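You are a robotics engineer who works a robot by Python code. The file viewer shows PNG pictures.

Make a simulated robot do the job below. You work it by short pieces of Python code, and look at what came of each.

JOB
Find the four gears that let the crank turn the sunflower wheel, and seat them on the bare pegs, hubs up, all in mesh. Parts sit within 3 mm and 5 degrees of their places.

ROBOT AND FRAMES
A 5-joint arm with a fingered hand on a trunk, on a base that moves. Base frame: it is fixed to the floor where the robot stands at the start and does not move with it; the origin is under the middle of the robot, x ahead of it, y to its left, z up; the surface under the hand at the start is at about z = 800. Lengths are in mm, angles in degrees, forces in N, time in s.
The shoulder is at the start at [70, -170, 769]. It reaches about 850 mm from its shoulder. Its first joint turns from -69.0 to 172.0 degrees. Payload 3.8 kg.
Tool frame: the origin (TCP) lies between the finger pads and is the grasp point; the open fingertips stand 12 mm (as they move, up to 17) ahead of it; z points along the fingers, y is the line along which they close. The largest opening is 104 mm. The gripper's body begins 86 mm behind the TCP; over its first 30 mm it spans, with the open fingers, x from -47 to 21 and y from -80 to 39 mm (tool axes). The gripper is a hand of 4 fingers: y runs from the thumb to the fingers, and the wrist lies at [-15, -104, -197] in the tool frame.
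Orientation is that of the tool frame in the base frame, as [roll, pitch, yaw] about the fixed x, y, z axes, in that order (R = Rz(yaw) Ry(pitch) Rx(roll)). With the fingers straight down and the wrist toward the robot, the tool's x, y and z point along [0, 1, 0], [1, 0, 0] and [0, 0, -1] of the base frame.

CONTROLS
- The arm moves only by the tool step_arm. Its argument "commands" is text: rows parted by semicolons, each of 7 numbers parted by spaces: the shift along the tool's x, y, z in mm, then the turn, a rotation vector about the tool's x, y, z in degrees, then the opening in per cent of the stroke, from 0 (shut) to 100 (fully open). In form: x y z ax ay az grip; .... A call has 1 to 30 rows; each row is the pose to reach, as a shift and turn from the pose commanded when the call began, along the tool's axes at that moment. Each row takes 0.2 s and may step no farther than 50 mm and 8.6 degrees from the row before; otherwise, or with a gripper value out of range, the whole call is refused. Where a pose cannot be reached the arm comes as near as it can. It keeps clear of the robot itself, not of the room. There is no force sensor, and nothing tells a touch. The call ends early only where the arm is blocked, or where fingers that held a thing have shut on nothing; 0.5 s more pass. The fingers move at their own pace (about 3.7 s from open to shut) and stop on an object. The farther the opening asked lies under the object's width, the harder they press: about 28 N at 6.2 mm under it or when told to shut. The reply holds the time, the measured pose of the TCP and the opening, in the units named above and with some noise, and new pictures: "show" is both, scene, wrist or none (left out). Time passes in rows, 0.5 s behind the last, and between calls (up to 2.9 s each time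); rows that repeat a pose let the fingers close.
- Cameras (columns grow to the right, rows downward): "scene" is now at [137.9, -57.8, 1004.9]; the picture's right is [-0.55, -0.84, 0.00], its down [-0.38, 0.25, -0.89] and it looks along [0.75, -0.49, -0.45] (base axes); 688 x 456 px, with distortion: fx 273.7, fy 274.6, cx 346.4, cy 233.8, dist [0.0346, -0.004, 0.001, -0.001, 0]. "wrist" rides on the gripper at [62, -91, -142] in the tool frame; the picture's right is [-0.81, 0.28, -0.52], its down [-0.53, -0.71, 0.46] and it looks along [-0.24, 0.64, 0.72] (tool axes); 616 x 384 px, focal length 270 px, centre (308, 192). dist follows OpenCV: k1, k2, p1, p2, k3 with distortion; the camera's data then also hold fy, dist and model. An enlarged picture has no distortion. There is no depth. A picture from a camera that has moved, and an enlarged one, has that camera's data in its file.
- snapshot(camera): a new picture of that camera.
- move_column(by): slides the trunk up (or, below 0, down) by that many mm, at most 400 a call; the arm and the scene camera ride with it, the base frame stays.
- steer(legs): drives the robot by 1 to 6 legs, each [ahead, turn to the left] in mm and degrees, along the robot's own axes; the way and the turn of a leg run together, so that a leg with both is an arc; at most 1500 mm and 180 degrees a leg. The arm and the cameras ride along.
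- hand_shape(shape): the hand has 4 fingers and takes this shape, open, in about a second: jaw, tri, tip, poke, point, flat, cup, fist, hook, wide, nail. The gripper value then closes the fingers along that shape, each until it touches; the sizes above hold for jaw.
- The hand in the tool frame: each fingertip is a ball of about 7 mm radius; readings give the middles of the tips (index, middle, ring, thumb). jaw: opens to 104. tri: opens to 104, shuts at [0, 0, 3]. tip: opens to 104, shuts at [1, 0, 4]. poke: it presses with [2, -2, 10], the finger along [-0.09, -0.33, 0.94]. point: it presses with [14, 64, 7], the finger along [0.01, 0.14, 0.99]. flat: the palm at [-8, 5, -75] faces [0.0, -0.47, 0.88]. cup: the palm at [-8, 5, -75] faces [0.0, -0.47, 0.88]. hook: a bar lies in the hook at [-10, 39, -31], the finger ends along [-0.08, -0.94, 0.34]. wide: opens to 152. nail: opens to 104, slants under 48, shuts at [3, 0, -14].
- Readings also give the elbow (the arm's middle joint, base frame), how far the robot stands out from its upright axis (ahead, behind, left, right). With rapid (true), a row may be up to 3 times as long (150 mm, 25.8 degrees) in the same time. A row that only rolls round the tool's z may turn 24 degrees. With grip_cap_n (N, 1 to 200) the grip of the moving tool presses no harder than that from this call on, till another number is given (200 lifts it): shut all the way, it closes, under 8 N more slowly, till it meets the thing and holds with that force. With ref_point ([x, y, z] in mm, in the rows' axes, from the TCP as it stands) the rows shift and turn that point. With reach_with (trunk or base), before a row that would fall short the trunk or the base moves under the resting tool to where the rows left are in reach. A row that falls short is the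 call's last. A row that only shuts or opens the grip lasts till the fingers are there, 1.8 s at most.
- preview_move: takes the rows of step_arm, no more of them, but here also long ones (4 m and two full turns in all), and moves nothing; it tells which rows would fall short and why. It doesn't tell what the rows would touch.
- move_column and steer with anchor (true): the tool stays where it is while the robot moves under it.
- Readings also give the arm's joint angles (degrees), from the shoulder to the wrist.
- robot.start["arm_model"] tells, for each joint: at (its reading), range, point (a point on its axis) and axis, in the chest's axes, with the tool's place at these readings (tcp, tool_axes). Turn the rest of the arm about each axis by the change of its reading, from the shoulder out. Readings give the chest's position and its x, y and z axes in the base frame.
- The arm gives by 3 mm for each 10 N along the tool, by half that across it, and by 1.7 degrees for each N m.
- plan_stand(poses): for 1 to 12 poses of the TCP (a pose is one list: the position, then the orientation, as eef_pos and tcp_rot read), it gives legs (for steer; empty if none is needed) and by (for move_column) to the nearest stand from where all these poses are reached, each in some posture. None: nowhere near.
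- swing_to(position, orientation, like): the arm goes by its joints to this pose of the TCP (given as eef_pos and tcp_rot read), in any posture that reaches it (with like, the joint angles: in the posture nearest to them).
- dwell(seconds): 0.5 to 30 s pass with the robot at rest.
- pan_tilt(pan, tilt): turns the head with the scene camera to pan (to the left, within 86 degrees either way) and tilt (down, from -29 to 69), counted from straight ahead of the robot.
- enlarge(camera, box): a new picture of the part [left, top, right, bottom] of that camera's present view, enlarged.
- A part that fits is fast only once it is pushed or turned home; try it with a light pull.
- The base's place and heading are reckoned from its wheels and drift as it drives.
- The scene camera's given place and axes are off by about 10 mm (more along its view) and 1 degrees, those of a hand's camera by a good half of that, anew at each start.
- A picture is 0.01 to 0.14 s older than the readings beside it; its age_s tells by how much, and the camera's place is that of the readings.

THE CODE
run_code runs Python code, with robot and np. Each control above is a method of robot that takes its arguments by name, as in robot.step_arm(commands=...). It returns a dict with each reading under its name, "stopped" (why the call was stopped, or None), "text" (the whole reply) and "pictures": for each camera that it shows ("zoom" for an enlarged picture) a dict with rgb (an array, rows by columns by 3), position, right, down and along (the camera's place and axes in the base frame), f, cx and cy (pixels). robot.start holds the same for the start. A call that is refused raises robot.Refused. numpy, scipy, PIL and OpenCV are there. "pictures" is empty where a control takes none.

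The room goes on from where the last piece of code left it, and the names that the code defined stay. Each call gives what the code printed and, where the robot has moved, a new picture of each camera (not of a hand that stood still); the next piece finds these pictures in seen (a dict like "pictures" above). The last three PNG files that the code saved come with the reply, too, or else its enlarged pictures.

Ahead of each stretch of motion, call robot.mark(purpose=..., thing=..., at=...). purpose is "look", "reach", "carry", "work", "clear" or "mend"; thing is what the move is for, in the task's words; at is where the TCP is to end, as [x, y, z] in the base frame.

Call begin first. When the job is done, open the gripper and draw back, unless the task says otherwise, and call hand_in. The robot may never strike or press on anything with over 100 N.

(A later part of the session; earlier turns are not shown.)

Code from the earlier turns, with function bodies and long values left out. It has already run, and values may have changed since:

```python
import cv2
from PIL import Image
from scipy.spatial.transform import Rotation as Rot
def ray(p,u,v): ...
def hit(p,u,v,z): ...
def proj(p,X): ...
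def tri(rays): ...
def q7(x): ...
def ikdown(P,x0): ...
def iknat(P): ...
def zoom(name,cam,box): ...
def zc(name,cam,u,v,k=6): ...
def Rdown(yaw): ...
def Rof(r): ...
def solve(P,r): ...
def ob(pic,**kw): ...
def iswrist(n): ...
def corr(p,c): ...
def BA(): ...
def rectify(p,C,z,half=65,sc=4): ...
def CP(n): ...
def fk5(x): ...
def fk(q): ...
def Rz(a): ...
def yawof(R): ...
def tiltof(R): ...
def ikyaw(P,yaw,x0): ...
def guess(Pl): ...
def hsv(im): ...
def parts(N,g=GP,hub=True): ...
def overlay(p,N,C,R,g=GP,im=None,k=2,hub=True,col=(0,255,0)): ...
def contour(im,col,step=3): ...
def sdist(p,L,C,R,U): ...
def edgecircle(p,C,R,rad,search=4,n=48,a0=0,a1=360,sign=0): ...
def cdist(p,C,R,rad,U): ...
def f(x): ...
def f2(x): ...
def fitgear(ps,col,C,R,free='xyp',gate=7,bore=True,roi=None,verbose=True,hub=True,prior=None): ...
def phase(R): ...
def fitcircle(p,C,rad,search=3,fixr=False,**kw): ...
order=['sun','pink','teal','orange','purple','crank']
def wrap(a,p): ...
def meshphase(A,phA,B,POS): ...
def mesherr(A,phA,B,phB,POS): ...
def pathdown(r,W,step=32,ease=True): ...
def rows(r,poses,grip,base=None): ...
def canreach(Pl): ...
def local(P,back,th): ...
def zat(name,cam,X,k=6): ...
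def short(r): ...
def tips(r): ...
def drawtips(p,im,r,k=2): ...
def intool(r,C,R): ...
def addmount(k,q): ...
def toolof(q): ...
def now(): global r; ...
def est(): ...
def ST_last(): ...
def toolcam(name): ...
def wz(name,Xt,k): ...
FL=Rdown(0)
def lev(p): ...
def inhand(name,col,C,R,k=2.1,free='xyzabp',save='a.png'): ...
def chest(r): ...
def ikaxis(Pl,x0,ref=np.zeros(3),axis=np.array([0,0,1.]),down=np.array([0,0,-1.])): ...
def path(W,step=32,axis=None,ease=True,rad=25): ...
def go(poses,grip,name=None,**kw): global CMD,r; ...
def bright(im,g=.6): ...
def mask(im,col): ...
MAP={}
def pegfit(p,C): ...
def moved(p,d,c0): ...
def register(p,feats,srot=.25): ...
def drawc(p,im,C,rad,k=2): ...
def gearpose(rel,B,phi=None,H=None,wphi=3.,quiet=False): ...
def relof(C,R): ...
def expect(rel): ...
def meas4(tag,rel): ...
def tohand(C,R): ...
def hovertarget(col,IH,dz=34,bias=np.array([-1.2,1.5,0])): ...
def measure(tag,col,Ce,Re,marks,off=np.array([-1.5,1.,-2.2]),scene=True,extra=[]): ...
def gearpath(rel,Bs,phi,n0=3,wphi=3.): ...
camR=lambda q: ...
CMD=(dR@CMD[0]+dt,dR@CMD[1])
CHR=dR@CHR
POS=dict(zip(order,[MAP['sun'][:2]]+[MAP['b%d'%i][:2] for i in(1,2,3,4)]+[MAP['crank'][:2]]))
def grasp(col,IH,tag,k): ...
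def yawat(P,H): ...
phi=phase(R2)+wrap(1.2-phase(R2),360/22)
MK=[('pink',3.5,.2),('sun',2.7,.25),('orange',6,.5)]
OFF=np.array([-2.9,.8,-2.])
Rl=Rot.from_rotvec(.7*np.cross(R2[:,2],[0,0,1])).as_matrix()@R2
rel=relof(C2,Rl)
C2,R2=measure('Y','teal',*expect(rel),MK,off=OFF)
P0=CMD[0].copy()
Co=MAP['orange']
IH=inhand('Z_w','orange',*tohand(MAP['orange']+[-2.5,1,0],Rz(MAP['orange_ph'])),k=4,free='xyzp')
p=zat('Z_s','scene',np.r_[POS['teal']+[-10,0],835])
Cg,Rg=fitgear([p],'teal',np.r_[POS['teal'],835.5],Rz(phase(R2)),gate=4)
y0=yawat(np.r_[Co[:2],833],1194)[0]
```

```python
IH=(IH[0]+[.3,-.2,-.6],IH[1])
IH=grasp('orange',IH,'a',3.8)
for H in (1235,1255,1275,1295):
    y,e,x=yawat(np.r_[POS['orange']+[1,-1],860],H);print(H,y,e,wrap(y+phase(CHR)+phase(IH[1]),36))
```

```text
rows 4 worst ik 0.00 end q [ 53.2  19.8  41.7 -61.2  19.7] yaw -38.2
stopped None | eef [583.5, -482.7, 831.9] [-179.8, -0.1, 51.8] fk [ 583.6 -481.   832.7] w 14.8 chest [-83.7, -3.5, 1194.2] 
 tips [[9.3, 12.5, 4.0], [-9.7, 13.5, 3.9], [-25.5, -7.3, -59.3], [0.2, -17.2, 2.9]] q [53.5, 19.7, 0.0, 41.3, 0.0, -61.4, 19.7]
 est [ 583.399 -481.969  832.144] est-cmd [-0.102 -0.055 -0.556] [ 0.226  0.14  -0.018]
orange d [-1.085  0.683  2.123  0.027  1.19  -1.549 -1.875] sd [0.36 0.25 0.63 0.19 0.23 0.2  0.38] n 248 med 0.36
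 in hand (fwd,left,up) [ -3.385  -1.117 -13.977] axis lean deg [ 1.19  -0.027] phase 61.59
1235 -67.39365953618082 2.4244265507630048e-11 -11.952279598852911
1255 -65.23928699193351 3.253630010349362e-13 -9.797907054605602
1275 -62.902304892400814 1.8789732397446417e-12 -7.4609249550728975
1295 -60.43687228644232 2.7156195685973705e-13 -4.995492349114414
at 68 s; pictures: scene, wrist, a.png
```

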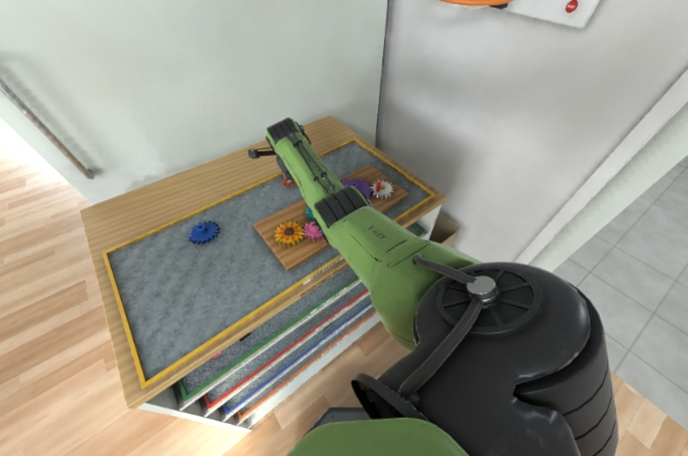

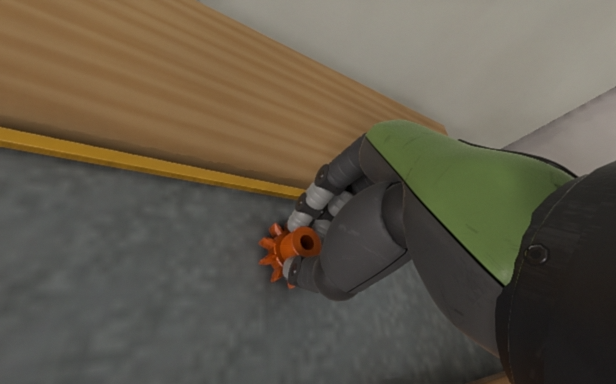

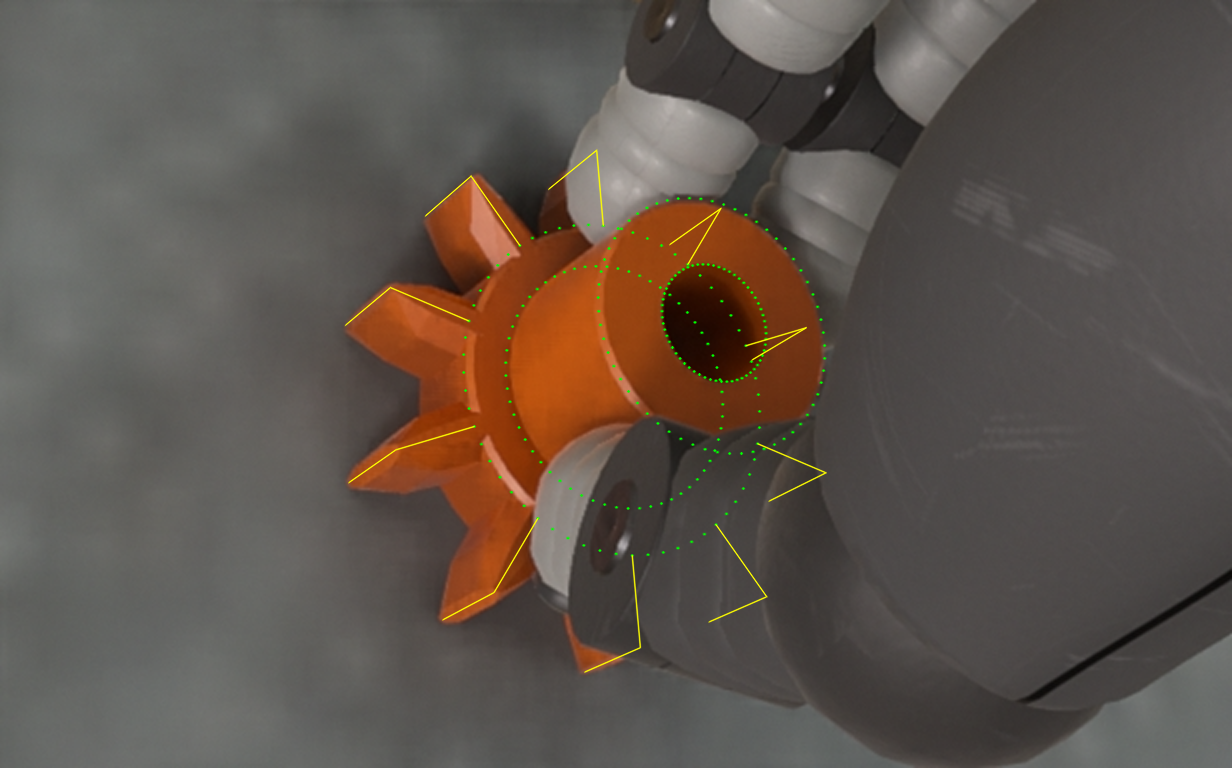

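```python
IH=(np.array([-2.6,-1.7,-15.1]),IH[1])
robot.mark(purpose='carry',thing='orange gear',at=[round(POS['orange'][0],1),round(POS['orange'][1],1),848])
r=robot.move_column(by=80);short(r);CMD=(CMD[0]+[0,0,80],CMD[1])
T=hovertarget('orange',IH,dz=36,bias=np.array([-1.8,1.,0]))
go(path([[T[0]+14,T[1]-3,900],T],step=36,rad=16),0,'b')
IH=inhand('b_w','orange',*IH,k=3.8,save='b.png')
P,Rt=est();Ce=P+Rt@FL.T@IH[0]+[2.2,-1.2,1.];Re=Rt@FL.T@IH[1]
ps=zat('b_s','scene',np.r_[POS['orange']+[20,40],845])
for m in('teal','pink','sun'):
    Cg,Rg=fitgear([ps],m,MAP[m],Rz(MAP[m+'_ph']),gate=4,hub=m!='sun',bore=m!='sun')
Image.fromarray(overlay(ps,10,Ce,Re)).save('a.png')
```

```text
stopped None | eef [582.6, -482.2, 911.8] [-179.7, 0.0, 51.7] fk [ 582.7 -481.8  912.7] w 13.8 chest [-83.5, -3.4, 1272.9] 
 tips [[9.3, 14.1, 4.7], [-9.4, 11.3, 2.6], [-25.0, -5.3, -65.2], [0.6, -16.0, 2.8]] q [53.3, 19.8, 0.0, 41.9, 0.0, -61.8, 19.7]
rows 9 worst ik 0.00 end q [ 13.3  33.4  98.7 -95.5  62.9] yaw -72.1
stopped None | eef [359.6, -491.3, 882.5] [-179.9, 0.4, 18.0] fk [ 361.  -492.1  884.4] w 14.0 chest [-83.7, -3.2, 1272.9] 
 tips [[8.9, 12.7, 4.3], [-9.4, 11.3, 2.6], [-25.0, -5.3, -65.2], [0.6, -16.0, 2.8]] q [13.4, 33.5, 0.0, 98.7, 0.0, -95.8, 62.5]
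 est [ 360.082 -491.669  883.359] est-cmd [-1.572 -0.725  0.159] [-0.093  0.351  0.128]
orange d [ 0.422 -0.187 -0.696 -2.453  0.709 -1.919  0.053] sd [0.43 0.3  0.79 0.32 0.45 0.27 0.35] n 255 med 0.74
 in hand (fwd,left,up) [ -2.178  -1.887 -15.796] axis lean deg [1.899 2.425] phase 59.65
teal d [ 0.72  -0.585  0.732 -0.33 ] sd [0.08 0.08 0.12 0.12] n 262 med 0.40
pink d [ 0.127 -0.21   0.056  0.734] sd [0.07 0.07 0.16 0.12] n 214 med 0.30
sun d [ 0.467 -0.148  0.193  1.076] sd [0.1  0.09 0.12 0.13] n 217 med 0.63
at 72 s; pictures: scene, wrist, b.png, a.png
```

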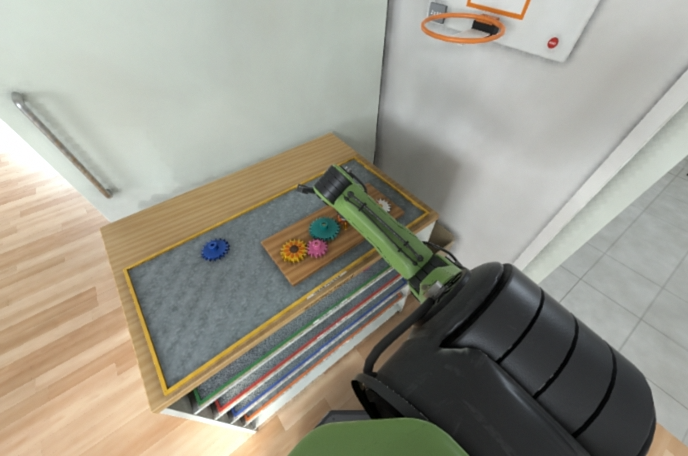

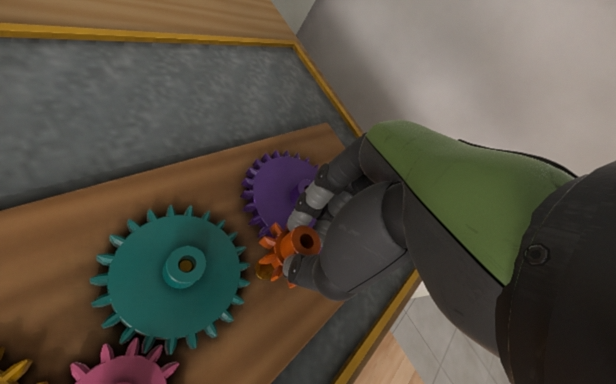

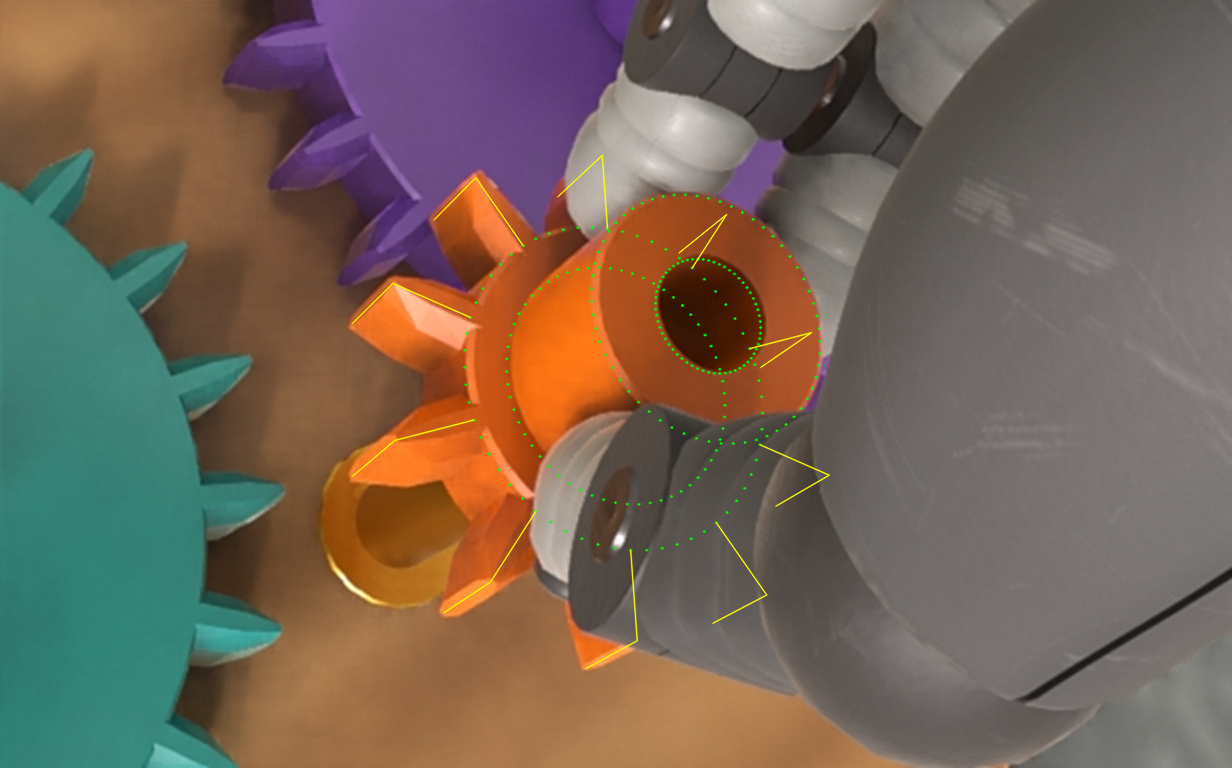

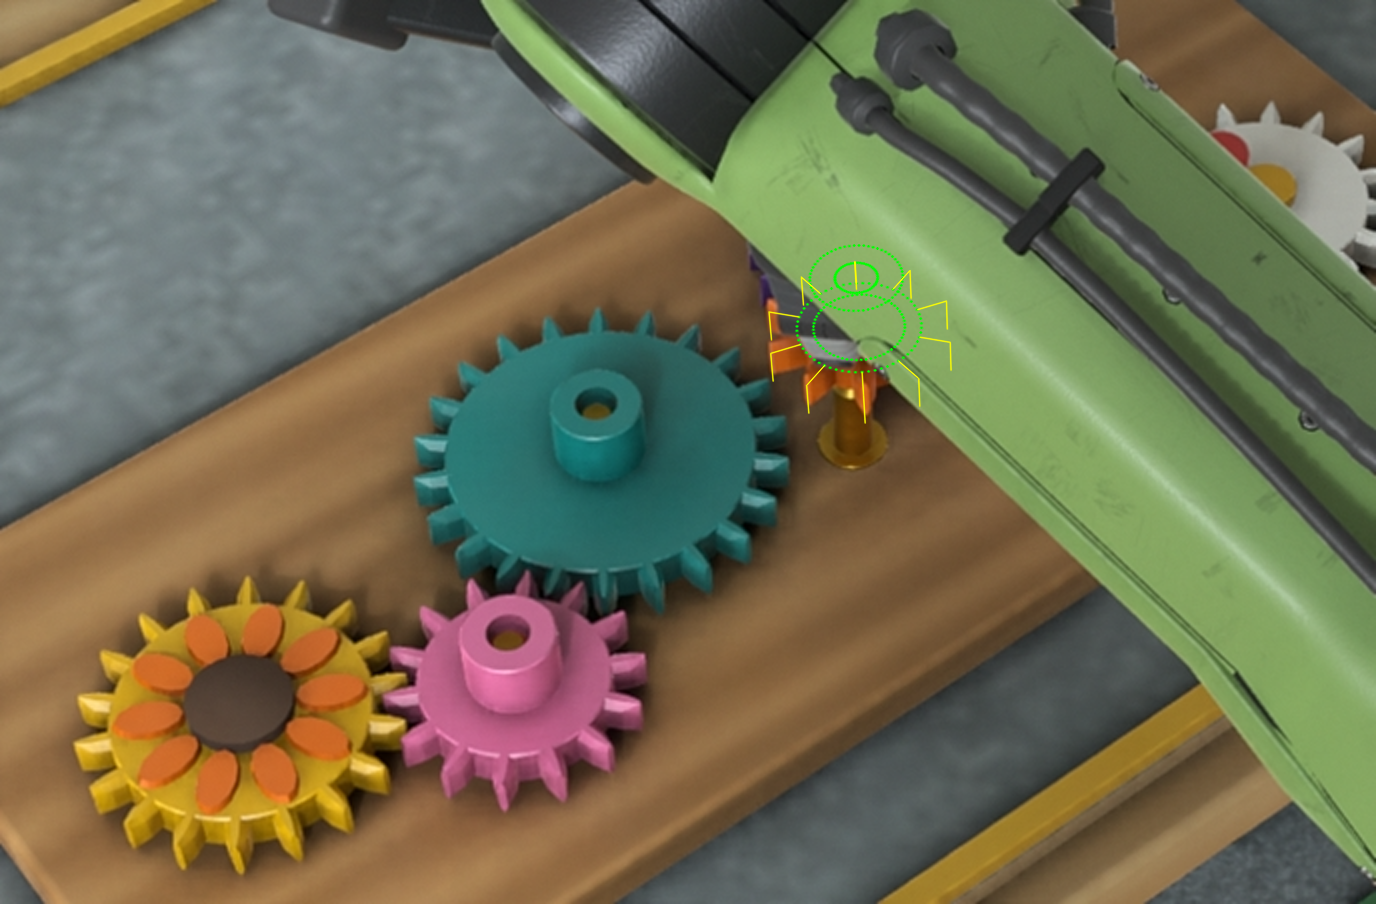

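```python
for m in('teal','pink','sun'):
    Cg,Rg=fitgear([ps],m,MAP[m],Rz(MAP[m+'_ph']),gate=4,hub=m!='sun',bore=m!='sun',verbose=False);MAP[m]=Cg;MAP[m+'_ph']=phase(Rg)
x=pegfit(ps,MAP['b3']);print(x,MAP['b3']);MAP['b3']=np.r_[(x[:2]+MAP['b3'][:2]+[.3,-.2])/2,824.4];POS['orange']=MAP['b3'][:2]
MAP['purple']=MAP['purple']+[.3,-.2,0];POS['purple']=POS['purple']+[.3,-.2];POS['teal']=POS['teal']+[.3,-.2]
print('orange wants',meshphase('teal',MAP['teal_ph'],'orange',POS),meshphase('purple',MAP['purple_ph'],'orange',POS))
pw=CP('b_w');xb=fitcircle(pw,hit(pw,402/2,520/2,824.4),8.9,4,fixr=True,a0=20,a1=150);print(xb)
_mask=mask
def mask(im,col):
    if col!='orange': return _mask(im,col)
    h=hsv(cv2.GaussianBlur(np.ascontiguousarray(im),(0,0),.7));Hh,S,V=h[...,0]*2,h[...,1]/255,h[...,2]
    hh=(Hh+180)%360-180
    return ((hh>-5)&(hh<27)&(V>45)&((S>.66)|((hh<19)&(S>.42)))).astype(np.uint8)
MK=[('teal',2.3,.2),('purple',3.5,.4)];OFF=np.array([-2.9,1.2,-1.8])
C2,R2=measure('b2','orange',Ce,Re,MK,off=OFF,extra=[(MAP['b3'],np.r_[xb[0][:2],824.4],.3,99)])
```

```text
[ 361.14  -490.253    8.951] [ 361.037 -489.992  824.4  ]
orange wants -8.600077867486277 -7.104168869116506
(array([ 357.793, -487.456,    8.9  ]), 48, np.float64(0.630506881161199))
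teal d [-0.906  1.275  1.512 -0.069 -1.891] sd [0.04 0.09 0.34 0.04 0.17] n 573 med 0.70
purple d [-0.983  0.515 -1.362 -0.069  0.812] sd [0.05 0.38 0.47 0.06 0.23] n 309 med 0.57
reg [ 3.627 -1.453  1.427 -0.194 -0.029  0.005] res [0.777 1.148 1.274]
orange d [ 1.875  0.014  3.501 -0.285  0.118  0.089 -0.119] sd [0.13 0.41 0.62 0.26 0.19 0.19 0.32] n 268 med 0.70
orange d [-0.289 -1.141 -1.584 -1.903  0.302  0.401  0.992] sd [0.08 0.17 0.29 0.58 0.24 0.26 0.14] n 262 med 0.58
lean [ 3.362 -0.676] [3.663 1.223] phase -12.22 -11.87 mod -12.22
bore mouth - peg [-0.234 -1.054 37.696] [-0.575 -2.527 36.117]
at 72 s; pictures: a.png
```

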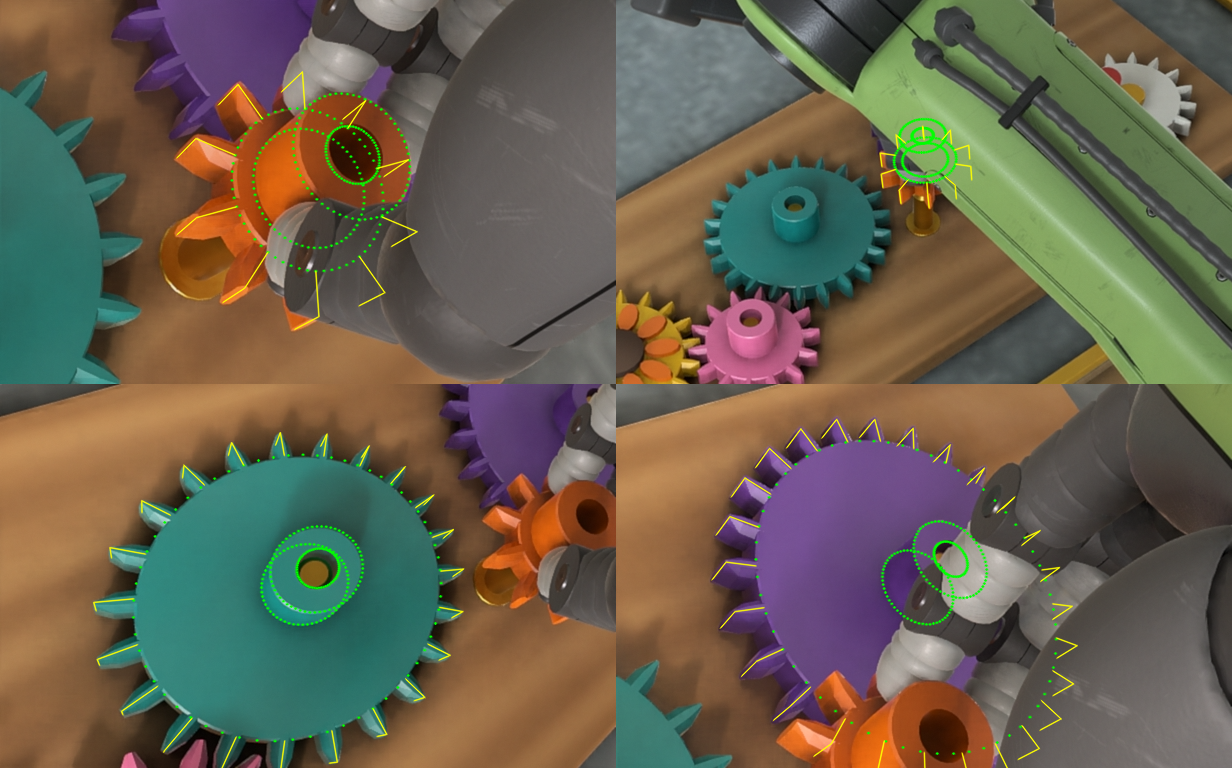

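```python
Rl=Rot.from_rotvec(.25*np.cross(R2[:,2],[0,0,1])).as_matrix()@R2
rel=relof(C2+[-.1,.1,.2],Rl);phi=-8.3
gearpose(rel,MAP['b3']+[0,0,10],None)
go(gearpath(rel,[MAP['b3']+[0,0,28]],phi,3,wphi=.4),0,'c')
C2,R2=measure('c','orange',*expect(rel),MK,off=np.array([-3.6,1.8,-1.5]))
```

```text
H 1273 lean [-0. -0.] phase -9.3 tool tilt 2.6 yaw -69.1 q [  9.1  33.1  98.1 -87.7  64.1]
H 1273 lean [0.1 0.6] phase -9.8 tool tilt 2.6 yaw -69.7 q [ 10.1  33.8 100.3 -91.1  63.9]
stopped None | eef [360.4, -488.3, 875.2] [178.3, -1.8, 20.5] fk [ 361.3 -488.5  875.8] w 13.9 chest [-83.6, -3.2, 1272.9] 
 tips [[8.9, 12.7, 4.3], [-9.6, 11.9, 3.9], [-25.0, -5.3, -65.2], [0.2, -15.7, 2.2]] q [10.2, 33.8, 0.0, 100.4, 0.0, -91.2, 63.8]
 est [ 360.745 -488.677  875.256] est-cmd [-0.386 -0.287  0.374] [0.019 0.083 0.125]
teal d [ 0.424 -0.365  0.685  0.102 -2.315] sd [0.05 0.1  0.35 0.05 0.2 ] n 552 med 0.75
purple d [ 0.717 -1.789 -3.108  0.025  1.069] sd [0.08 0.48 0.55 0.07 0.27] n 261 med 0.52
reg [ 3.009 -0.157  2.3   -0.247  0.015 -0.003] res [1.562 1.205]
orange d [ 0.583  2.028  1.306  0.484  0.475  1.333 -0.171] sd [0.1  0.47 0.68 0.26 0.2  0.19 0.4 ] n 261 med 0.61
orange d [-0.188 -1.048 -1.422 -2.125  0.468  0.165  1.182] sd [0.06 0.19 0.29 0.49 0.23 0.19 0.16] n 257 med 0.59
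lean [0.623 0.114] [1.091 2.238] phase -8.49 -8.34 mod -8.49
bore mouth - peg [ 0.501  2.113 29.306] [ 0.23   0.694 27.892]
at 73 s; pictures: scene, wrist, a.png
```

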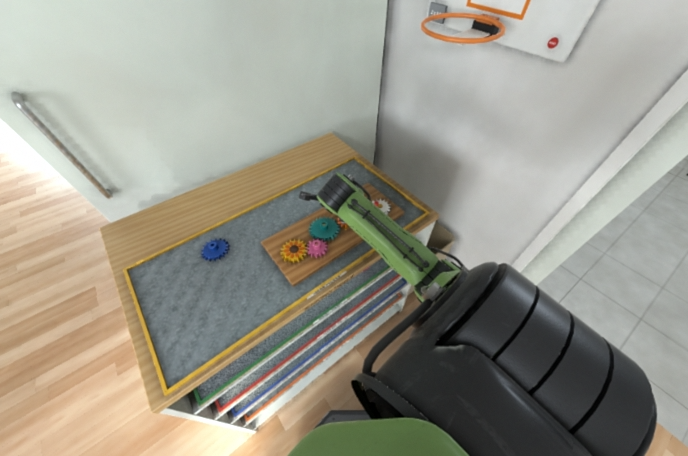

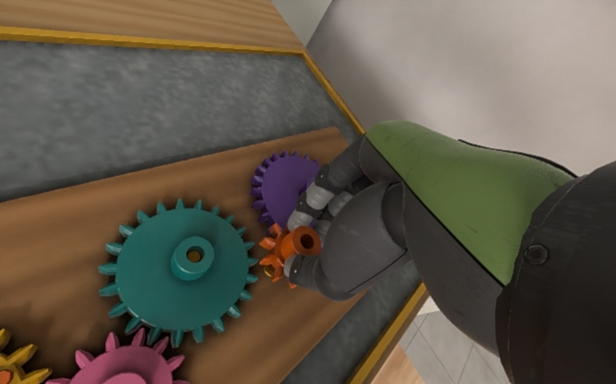

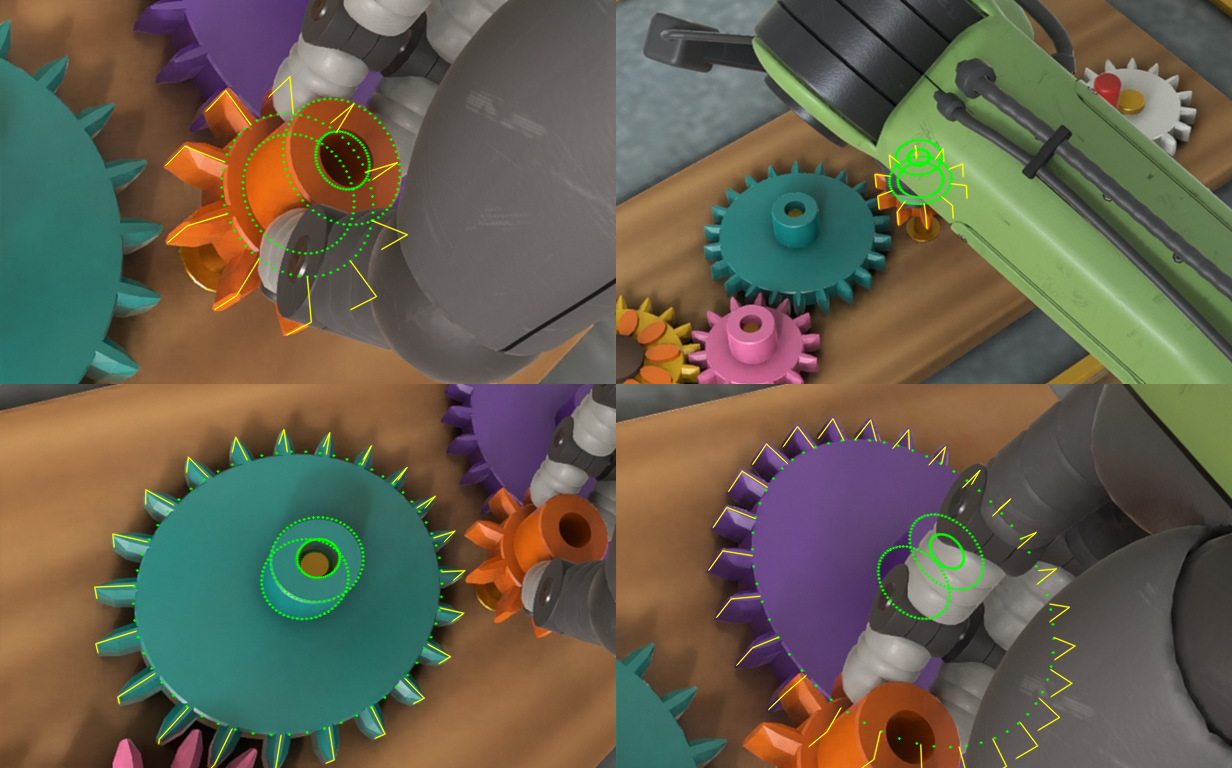

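```python
Rl=Rot.from_rotvec(.5*np.cross(R2[:,2],[0,0,1])).as_matrix()@R2
rel=relof(C2+[0,-.2,0],Rl)
go(gearpath(rel,[MAP['b3']+[0,0,z] for z in (25.5,23.5,21.5,19,16.5,14)],-7.8,2,wphi=.5),0,'d')
C2,R2=measure('d','orange',*expect(rel),MK,off=np.array([-3.3,1.4,-1.5]))
```

```text
H 1273 lean [-0.  -0.1] phase -7.7 tool tilt 2.9 yaw -68.8 q [  9.   33.5  98.9 -87.9  64. ]
stopped None | eef [361.0, -489.3, 859.6] [178.4, -1.9, 21.3] fk [ 360.3 -488.8  861.4] w 13.9 chest [-83.6, -3.2, 1272.9] 
 tips [[8.9, 12.7, 4.3], [-9.6, 11.9, 3.9], [-25.0, -5.3, -65.2], [0.2, -15.7, 2.2]] q [9.1, 33.4, 0.0, 98.9, 0.0, -88.3, 63.6]
 est [ 360.659 -489.34   860.679] est-cmd [ 0.038 -0.009 -0.32 ] [-0.017  0.349  0.191]
teal d [ 0.427  0.258  1.571  0.059 -2.562] sd [0.05 0.09 0.31 0.05 0.2 ] n 545 med 0.83
purple d [ 0.564 -0.925 -1.53  -0.004  1.218] sd [0.07 0.38 0.41 0.06 0.22] n 263 med 0.46
reg [ 2.666 -0.598  1.177 -0.214  0.015  0.042] res [1.325 0.983]
orange d [-0.425  0.06  -0.496  0.107  0.056 -0.069  1.222] sd [0.11 0.5  0.72 0.44 0.21 0.22 0.37] n 256 med 0.78
orange d [ 0.129  0.25   0.488 -2.462  0.38   0.377  1.486] sd [0.07 0.2  0.32 0.56 0.29 0.22 0.16] n 261 med 0.67
lean [ 0.037 -0.197] [0.417 2.264] phase -7.72 -7.35 mod -7.72
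bore mouth - peg [-0.435  0.078 13.504] [-0.372 -0.102 14.   ]
at 75 s; pictures: scene, wrist, a.png
```

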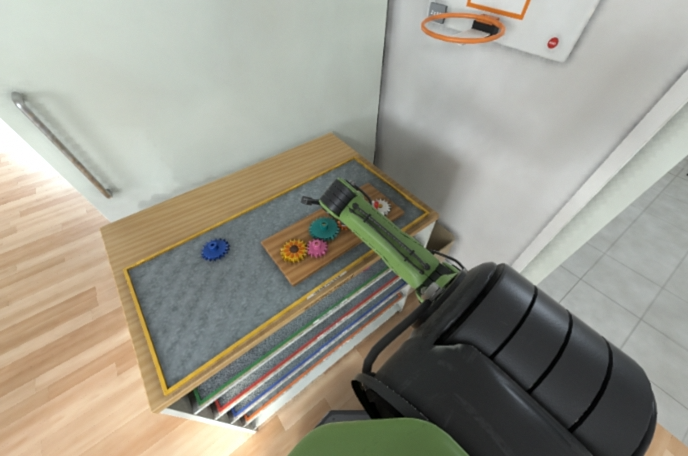

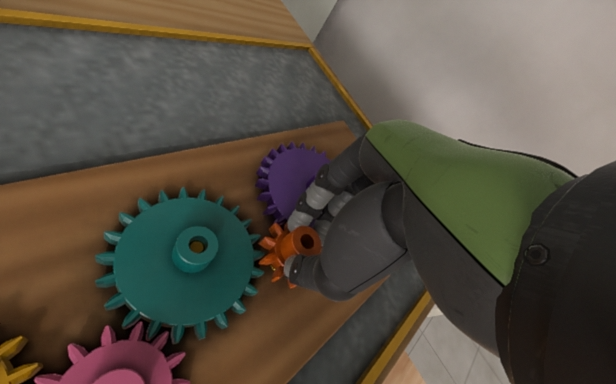

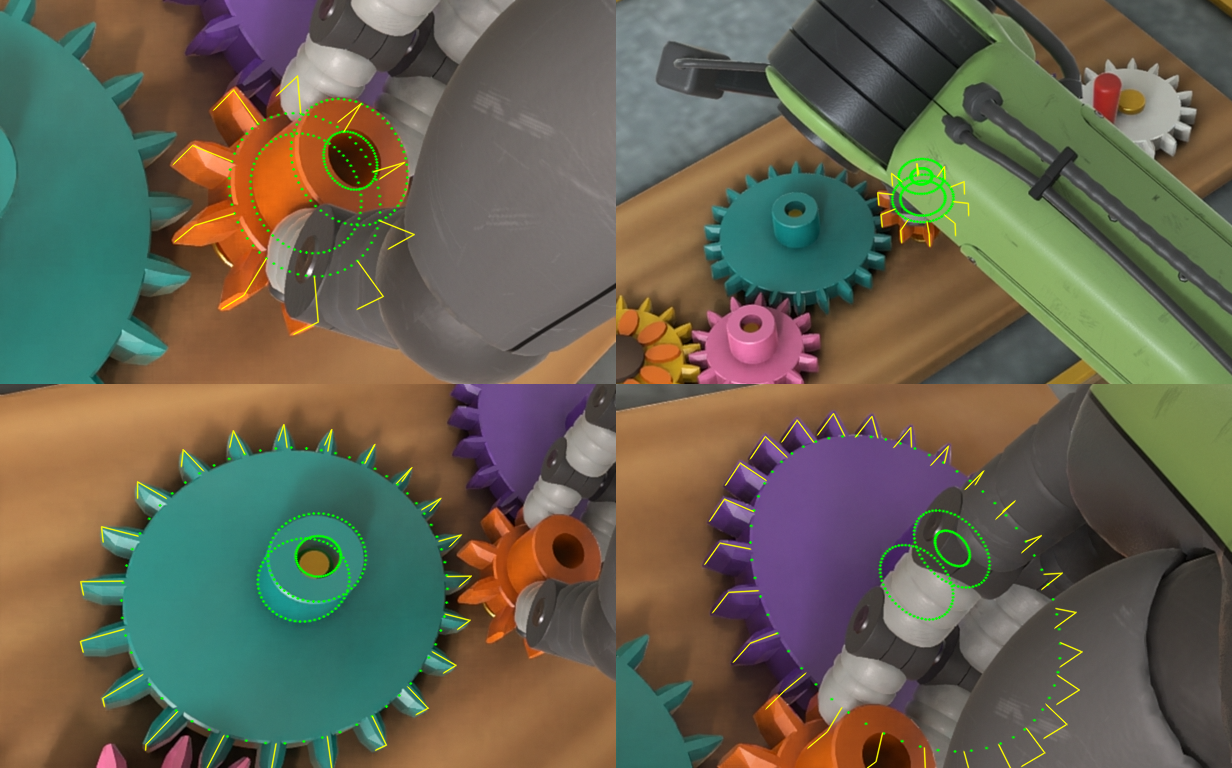

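```python
rel=relof(C2+[.2,-.2,0],R2)
go(gearpath(rel,[MAP['b3']+[0,0,z] for z in (11.5,9,6.5,4,2,.3,-.4)],-7.8,1,wphi=.5),0,'e')
C2,R2=measure('e','orange',*expect(rel),MK,off=np.array([-3.,1.,-1.5]))
p=zat('e_hub','wrist',C2+[8,8,5],4);Image.fromarray(bright(p['rgb'],.8)).save('b.png')
```

```text
H 1273 lean [-0.1 -0.6] phase -6.9 tool tilt 2.9 yaw -68.0 q [  8.1  33.   97.1 -85.   63.9]
stopped None | eef [359.9, -490.4, 847.9] [178.7, -2.1, 22.1] fk [ 361.2 -489.   848.9] w 13.9 chest [-83.8, -2.7, 1273.0] 
 tips [[8.9, 12.7, 4.3], [-9.0, 12.4, 2.6], [-25.0, -5.3, -65.2], [0.2, -15.7, 2.2]] q [8.5, 32.9, 0.0, 97.2, 0.0, -85.6, 63.4]
 est [ 360.19  -489.831  848.132] est-cmd [-0.47  -0.224  1.522] [-0.009  0.375  0.14 ]
teal d [-0.456  1.266 -0.511 -0.107 -2.374] sd [0.05 0.09 0.25 0.04 0.18] n 542 med 0.75
purple d [-0.375 -0.192 -3.527 -0.086  1.331] sd [0.09 0.44 0.43 0.06 0.25] n 260 med 0.51
reg [ 3.22  -1.327  3.053 -0.203  0.007  0.057] res [1.13 0.98]
orange d [ 0.218  2.274  4.396  1.698  0.019 -0.771 -0.619] sd [0.1  0.59 0.87 0.57 0.19 0.23 0.48] n 187 med 0.57
orange d [-0.321 -2.138 -3.092 -0.755  0.127 -0.066  1.395] sd [0.06 0.27 0.46 1.16 0.27 0.2  0.23] n 173 med 0.45
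lean [-0.083 -2.248] [ 0.044 -1.493] phase -7.69 -7.76 mod -7.69
bore mouth - peg [0.215 2.569 4.003] [-0.129  0.3    0.907]
at 76 s; pictures: scene, wrist, a.png, b.png
```

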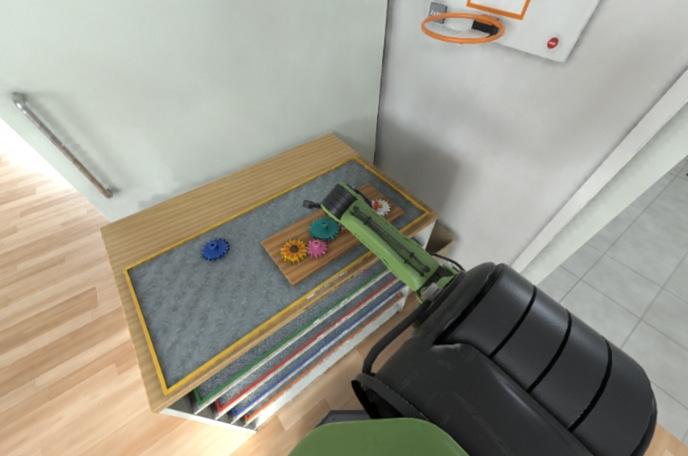

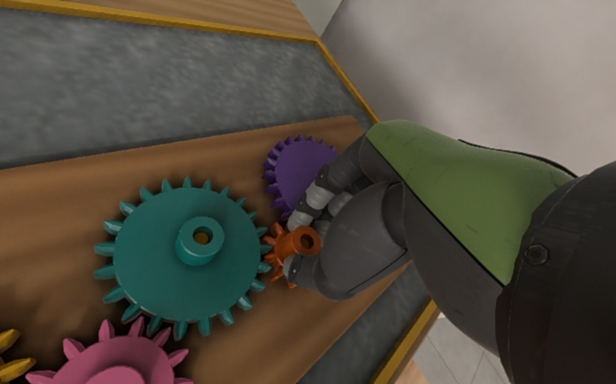

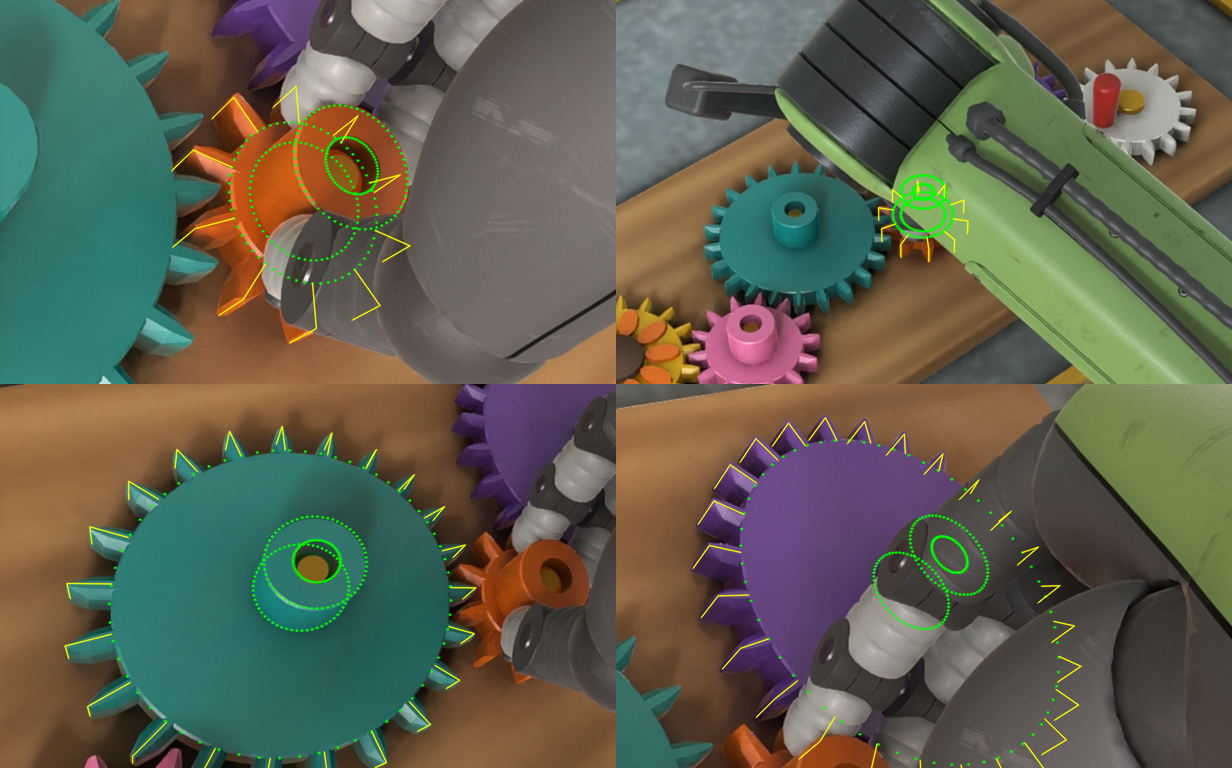

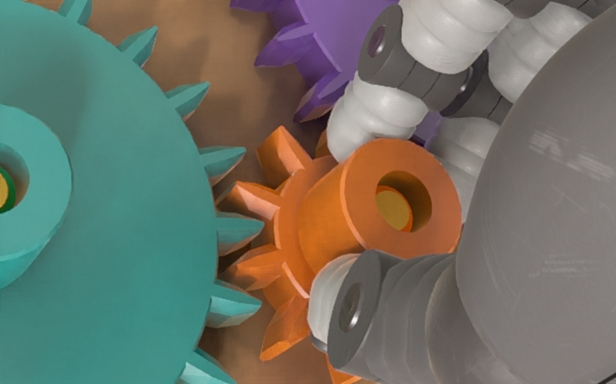

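```python
P0=CMD[0].copy();E=[450,-210,970]
robot.mark(purpose='clear',thing='orange gear',at=E)
go([CMD],38)
poses=path([[P0[0],P0[1],905],E],step=38,rad=16)
go(poses,np.clip(38+12*(np.arange(len(poses))-1),38,100),'f')
p1=zat('f_1','scene',np.r_[390,-405,838.]);p2=zat('f_2','scene',np.r_[362,-555,838.])
FIN={}
for col,ps_,ph0 in [('sun',[p1],MAP['sun_ph']),('pink',[p1],MAP['pink_ph']),('teal',[p1],MAP['teal_ph']),('orange',[p1,p2],-7.7),('purple',[p2],MAP['purple_ph']),('crank',[p2],MAP['crank_ph'])]:
    hub=col not in('sun','crank')
    Cg,Rg=fitgear(ps_,col,np.r_[POS[col],835.5],Rz(ph0),'zabp',gate=3,hub=hub,bore=False,verbose=False);FIN[col]=phase(Rg)
    print(col,'top z %.1f'%Cg[2],'lean',np.degrees(Rg[:2,2]).round(1))
print([round(mesherr(a_,FIN[a_],b_,FIN[b_],POS),2) for a_,b_ in zip(order,order[1:])])
for p,f_ in((p1,'a.png'),(p2,'b.png')): Image.fromarray(cv2.resize(p['rgb'],None,fx=2,fy=2,interpolation=cv2.INTER_CUBIC)).save(f_)
```

```text
stopped None | eef [359.2, -490.0, 846.4] [178.8, -2.1, 22.1] fk [ 360.2 -489.4  847.3] w 40.1 chest [-83.5, -3.1, 1273.0] 
 tips [[9.0, 27.2, 3.9], [-8.2, 26.6, 4.5], [-25.5, -6.6, -56.2], [-0.6, -27.8, 2.6]] q [8.4, 32.9, 0.0, 97.0, 0.0, -85.5, 63.4]
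 est [ 359.768 -490.108  847.058] est-cmd [-0.891 -0.501  0.448] [0.041 0.487 0.126]
rows 14 worst ik 0.00 end q [  24.3   -0.7  113.8 -101.1   -1.1] yaw -5.0
stopped None | eef [448.5, -209.3, 970.4] [-179.9, -0.1, 85.0] fk [ 449.1 -210.   970.6] w 95.2 chest [-84.9, -1.8, 1272.5] 
 tips [[7.4, 59.6, 2.6], [-8.8, 58.0, 4.6], [-25.5, -6.6, -56.2], [-0.5, -59.0, 1.4]] q [24.4, -0.7, 0.0, 114.0, 0.0, -101.5, -1.0]
 est [ 448.927 -209.744  970.675] est-cmd [-1.073  0.256  0.675] [ 0.077  0.087 -0.023]
sun top z 835.6 lean [-1.8  2.8]
pink top z 836.1 lean [0.7 0.5]
teal top z 835.8 lean [ 0.1 -0.2]
orange top z 834.9 lean [-0.1  1.8]
purple top z 835.7 lean [ 0.  -0.3]
crank top z 835.3 lean [-0.4 -0. ]
[np.float64(-1.78), np.float64(0.17), np.float64(0.24), np.float64(-0.21), np.float64(0.75)]
at 81 s; pictures: scene, wrist, a.png, b.png
```

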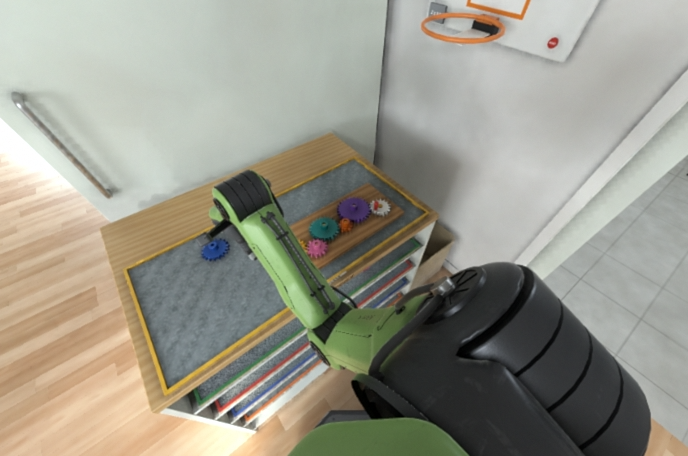

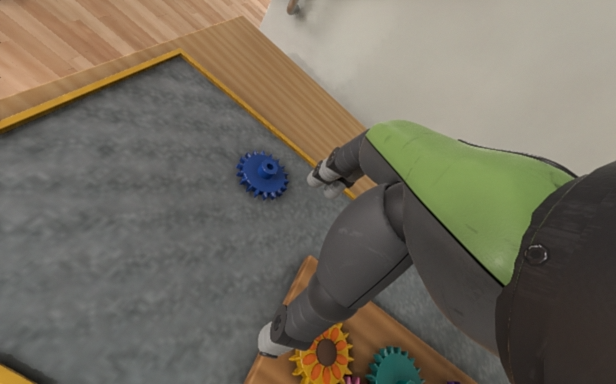

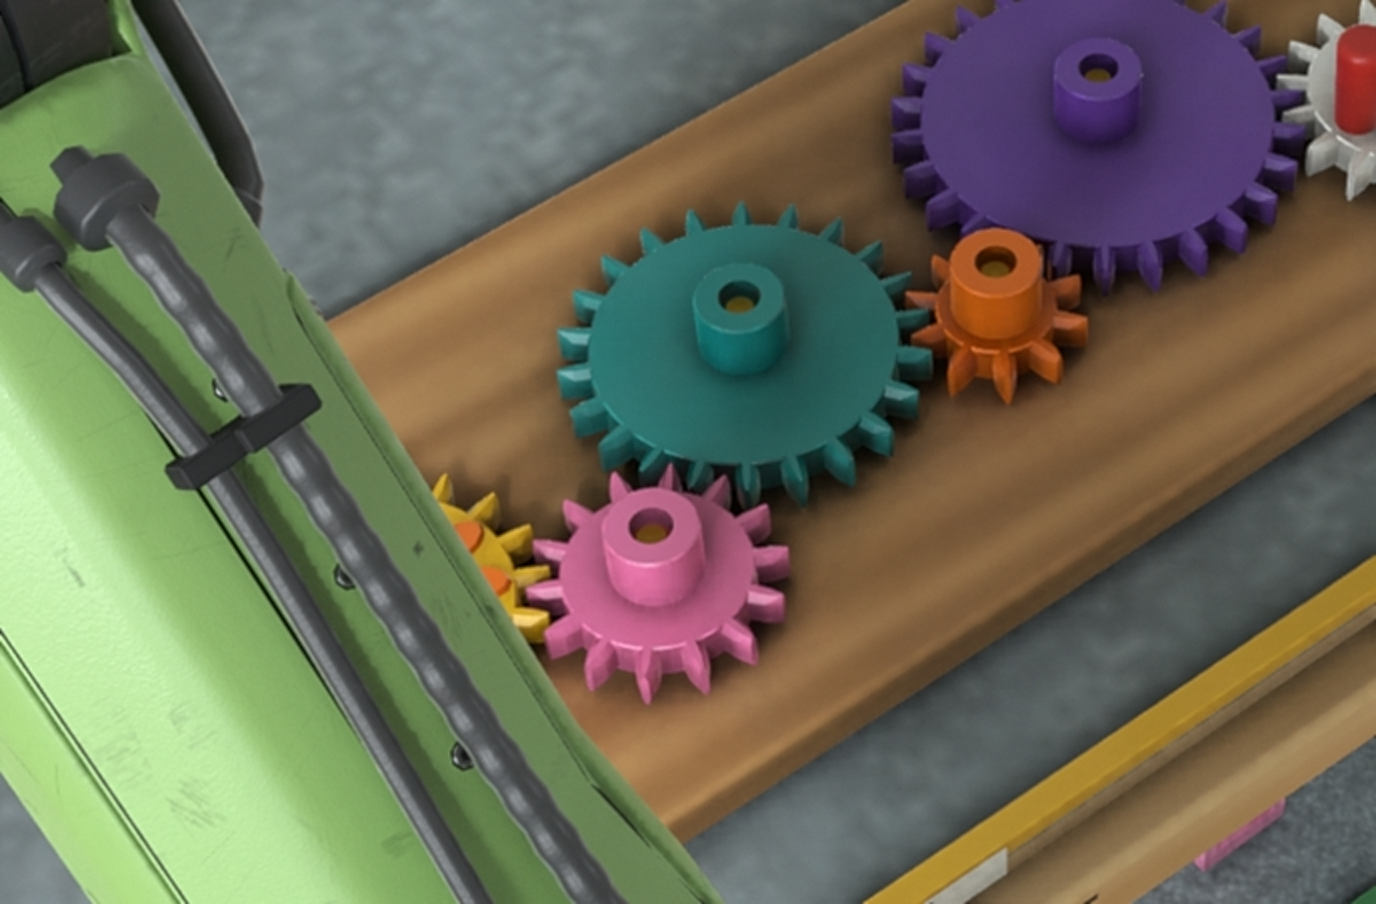

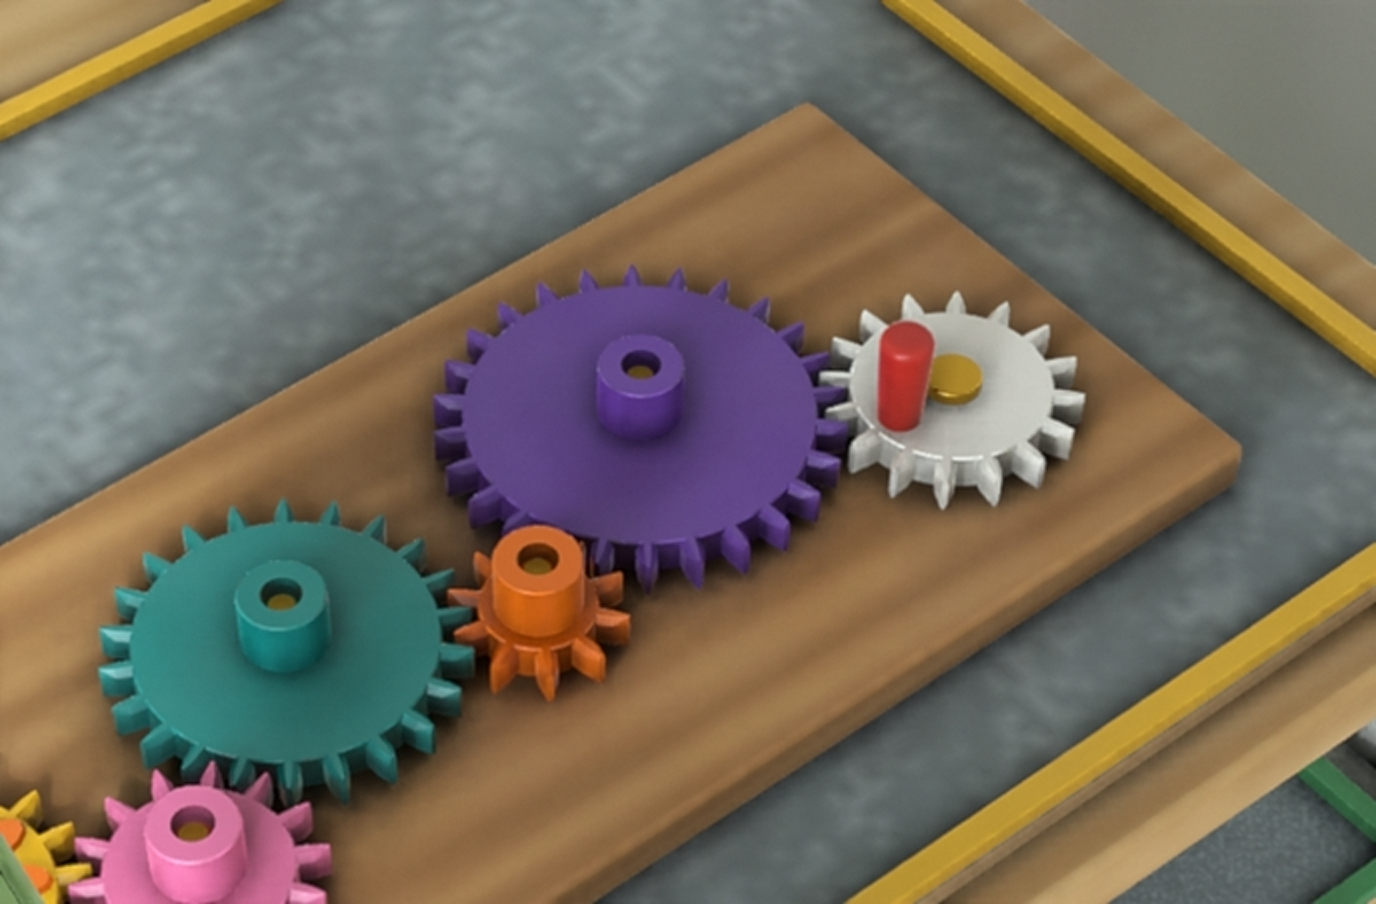

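Request:
hand_in()

```text
Handed in.
```

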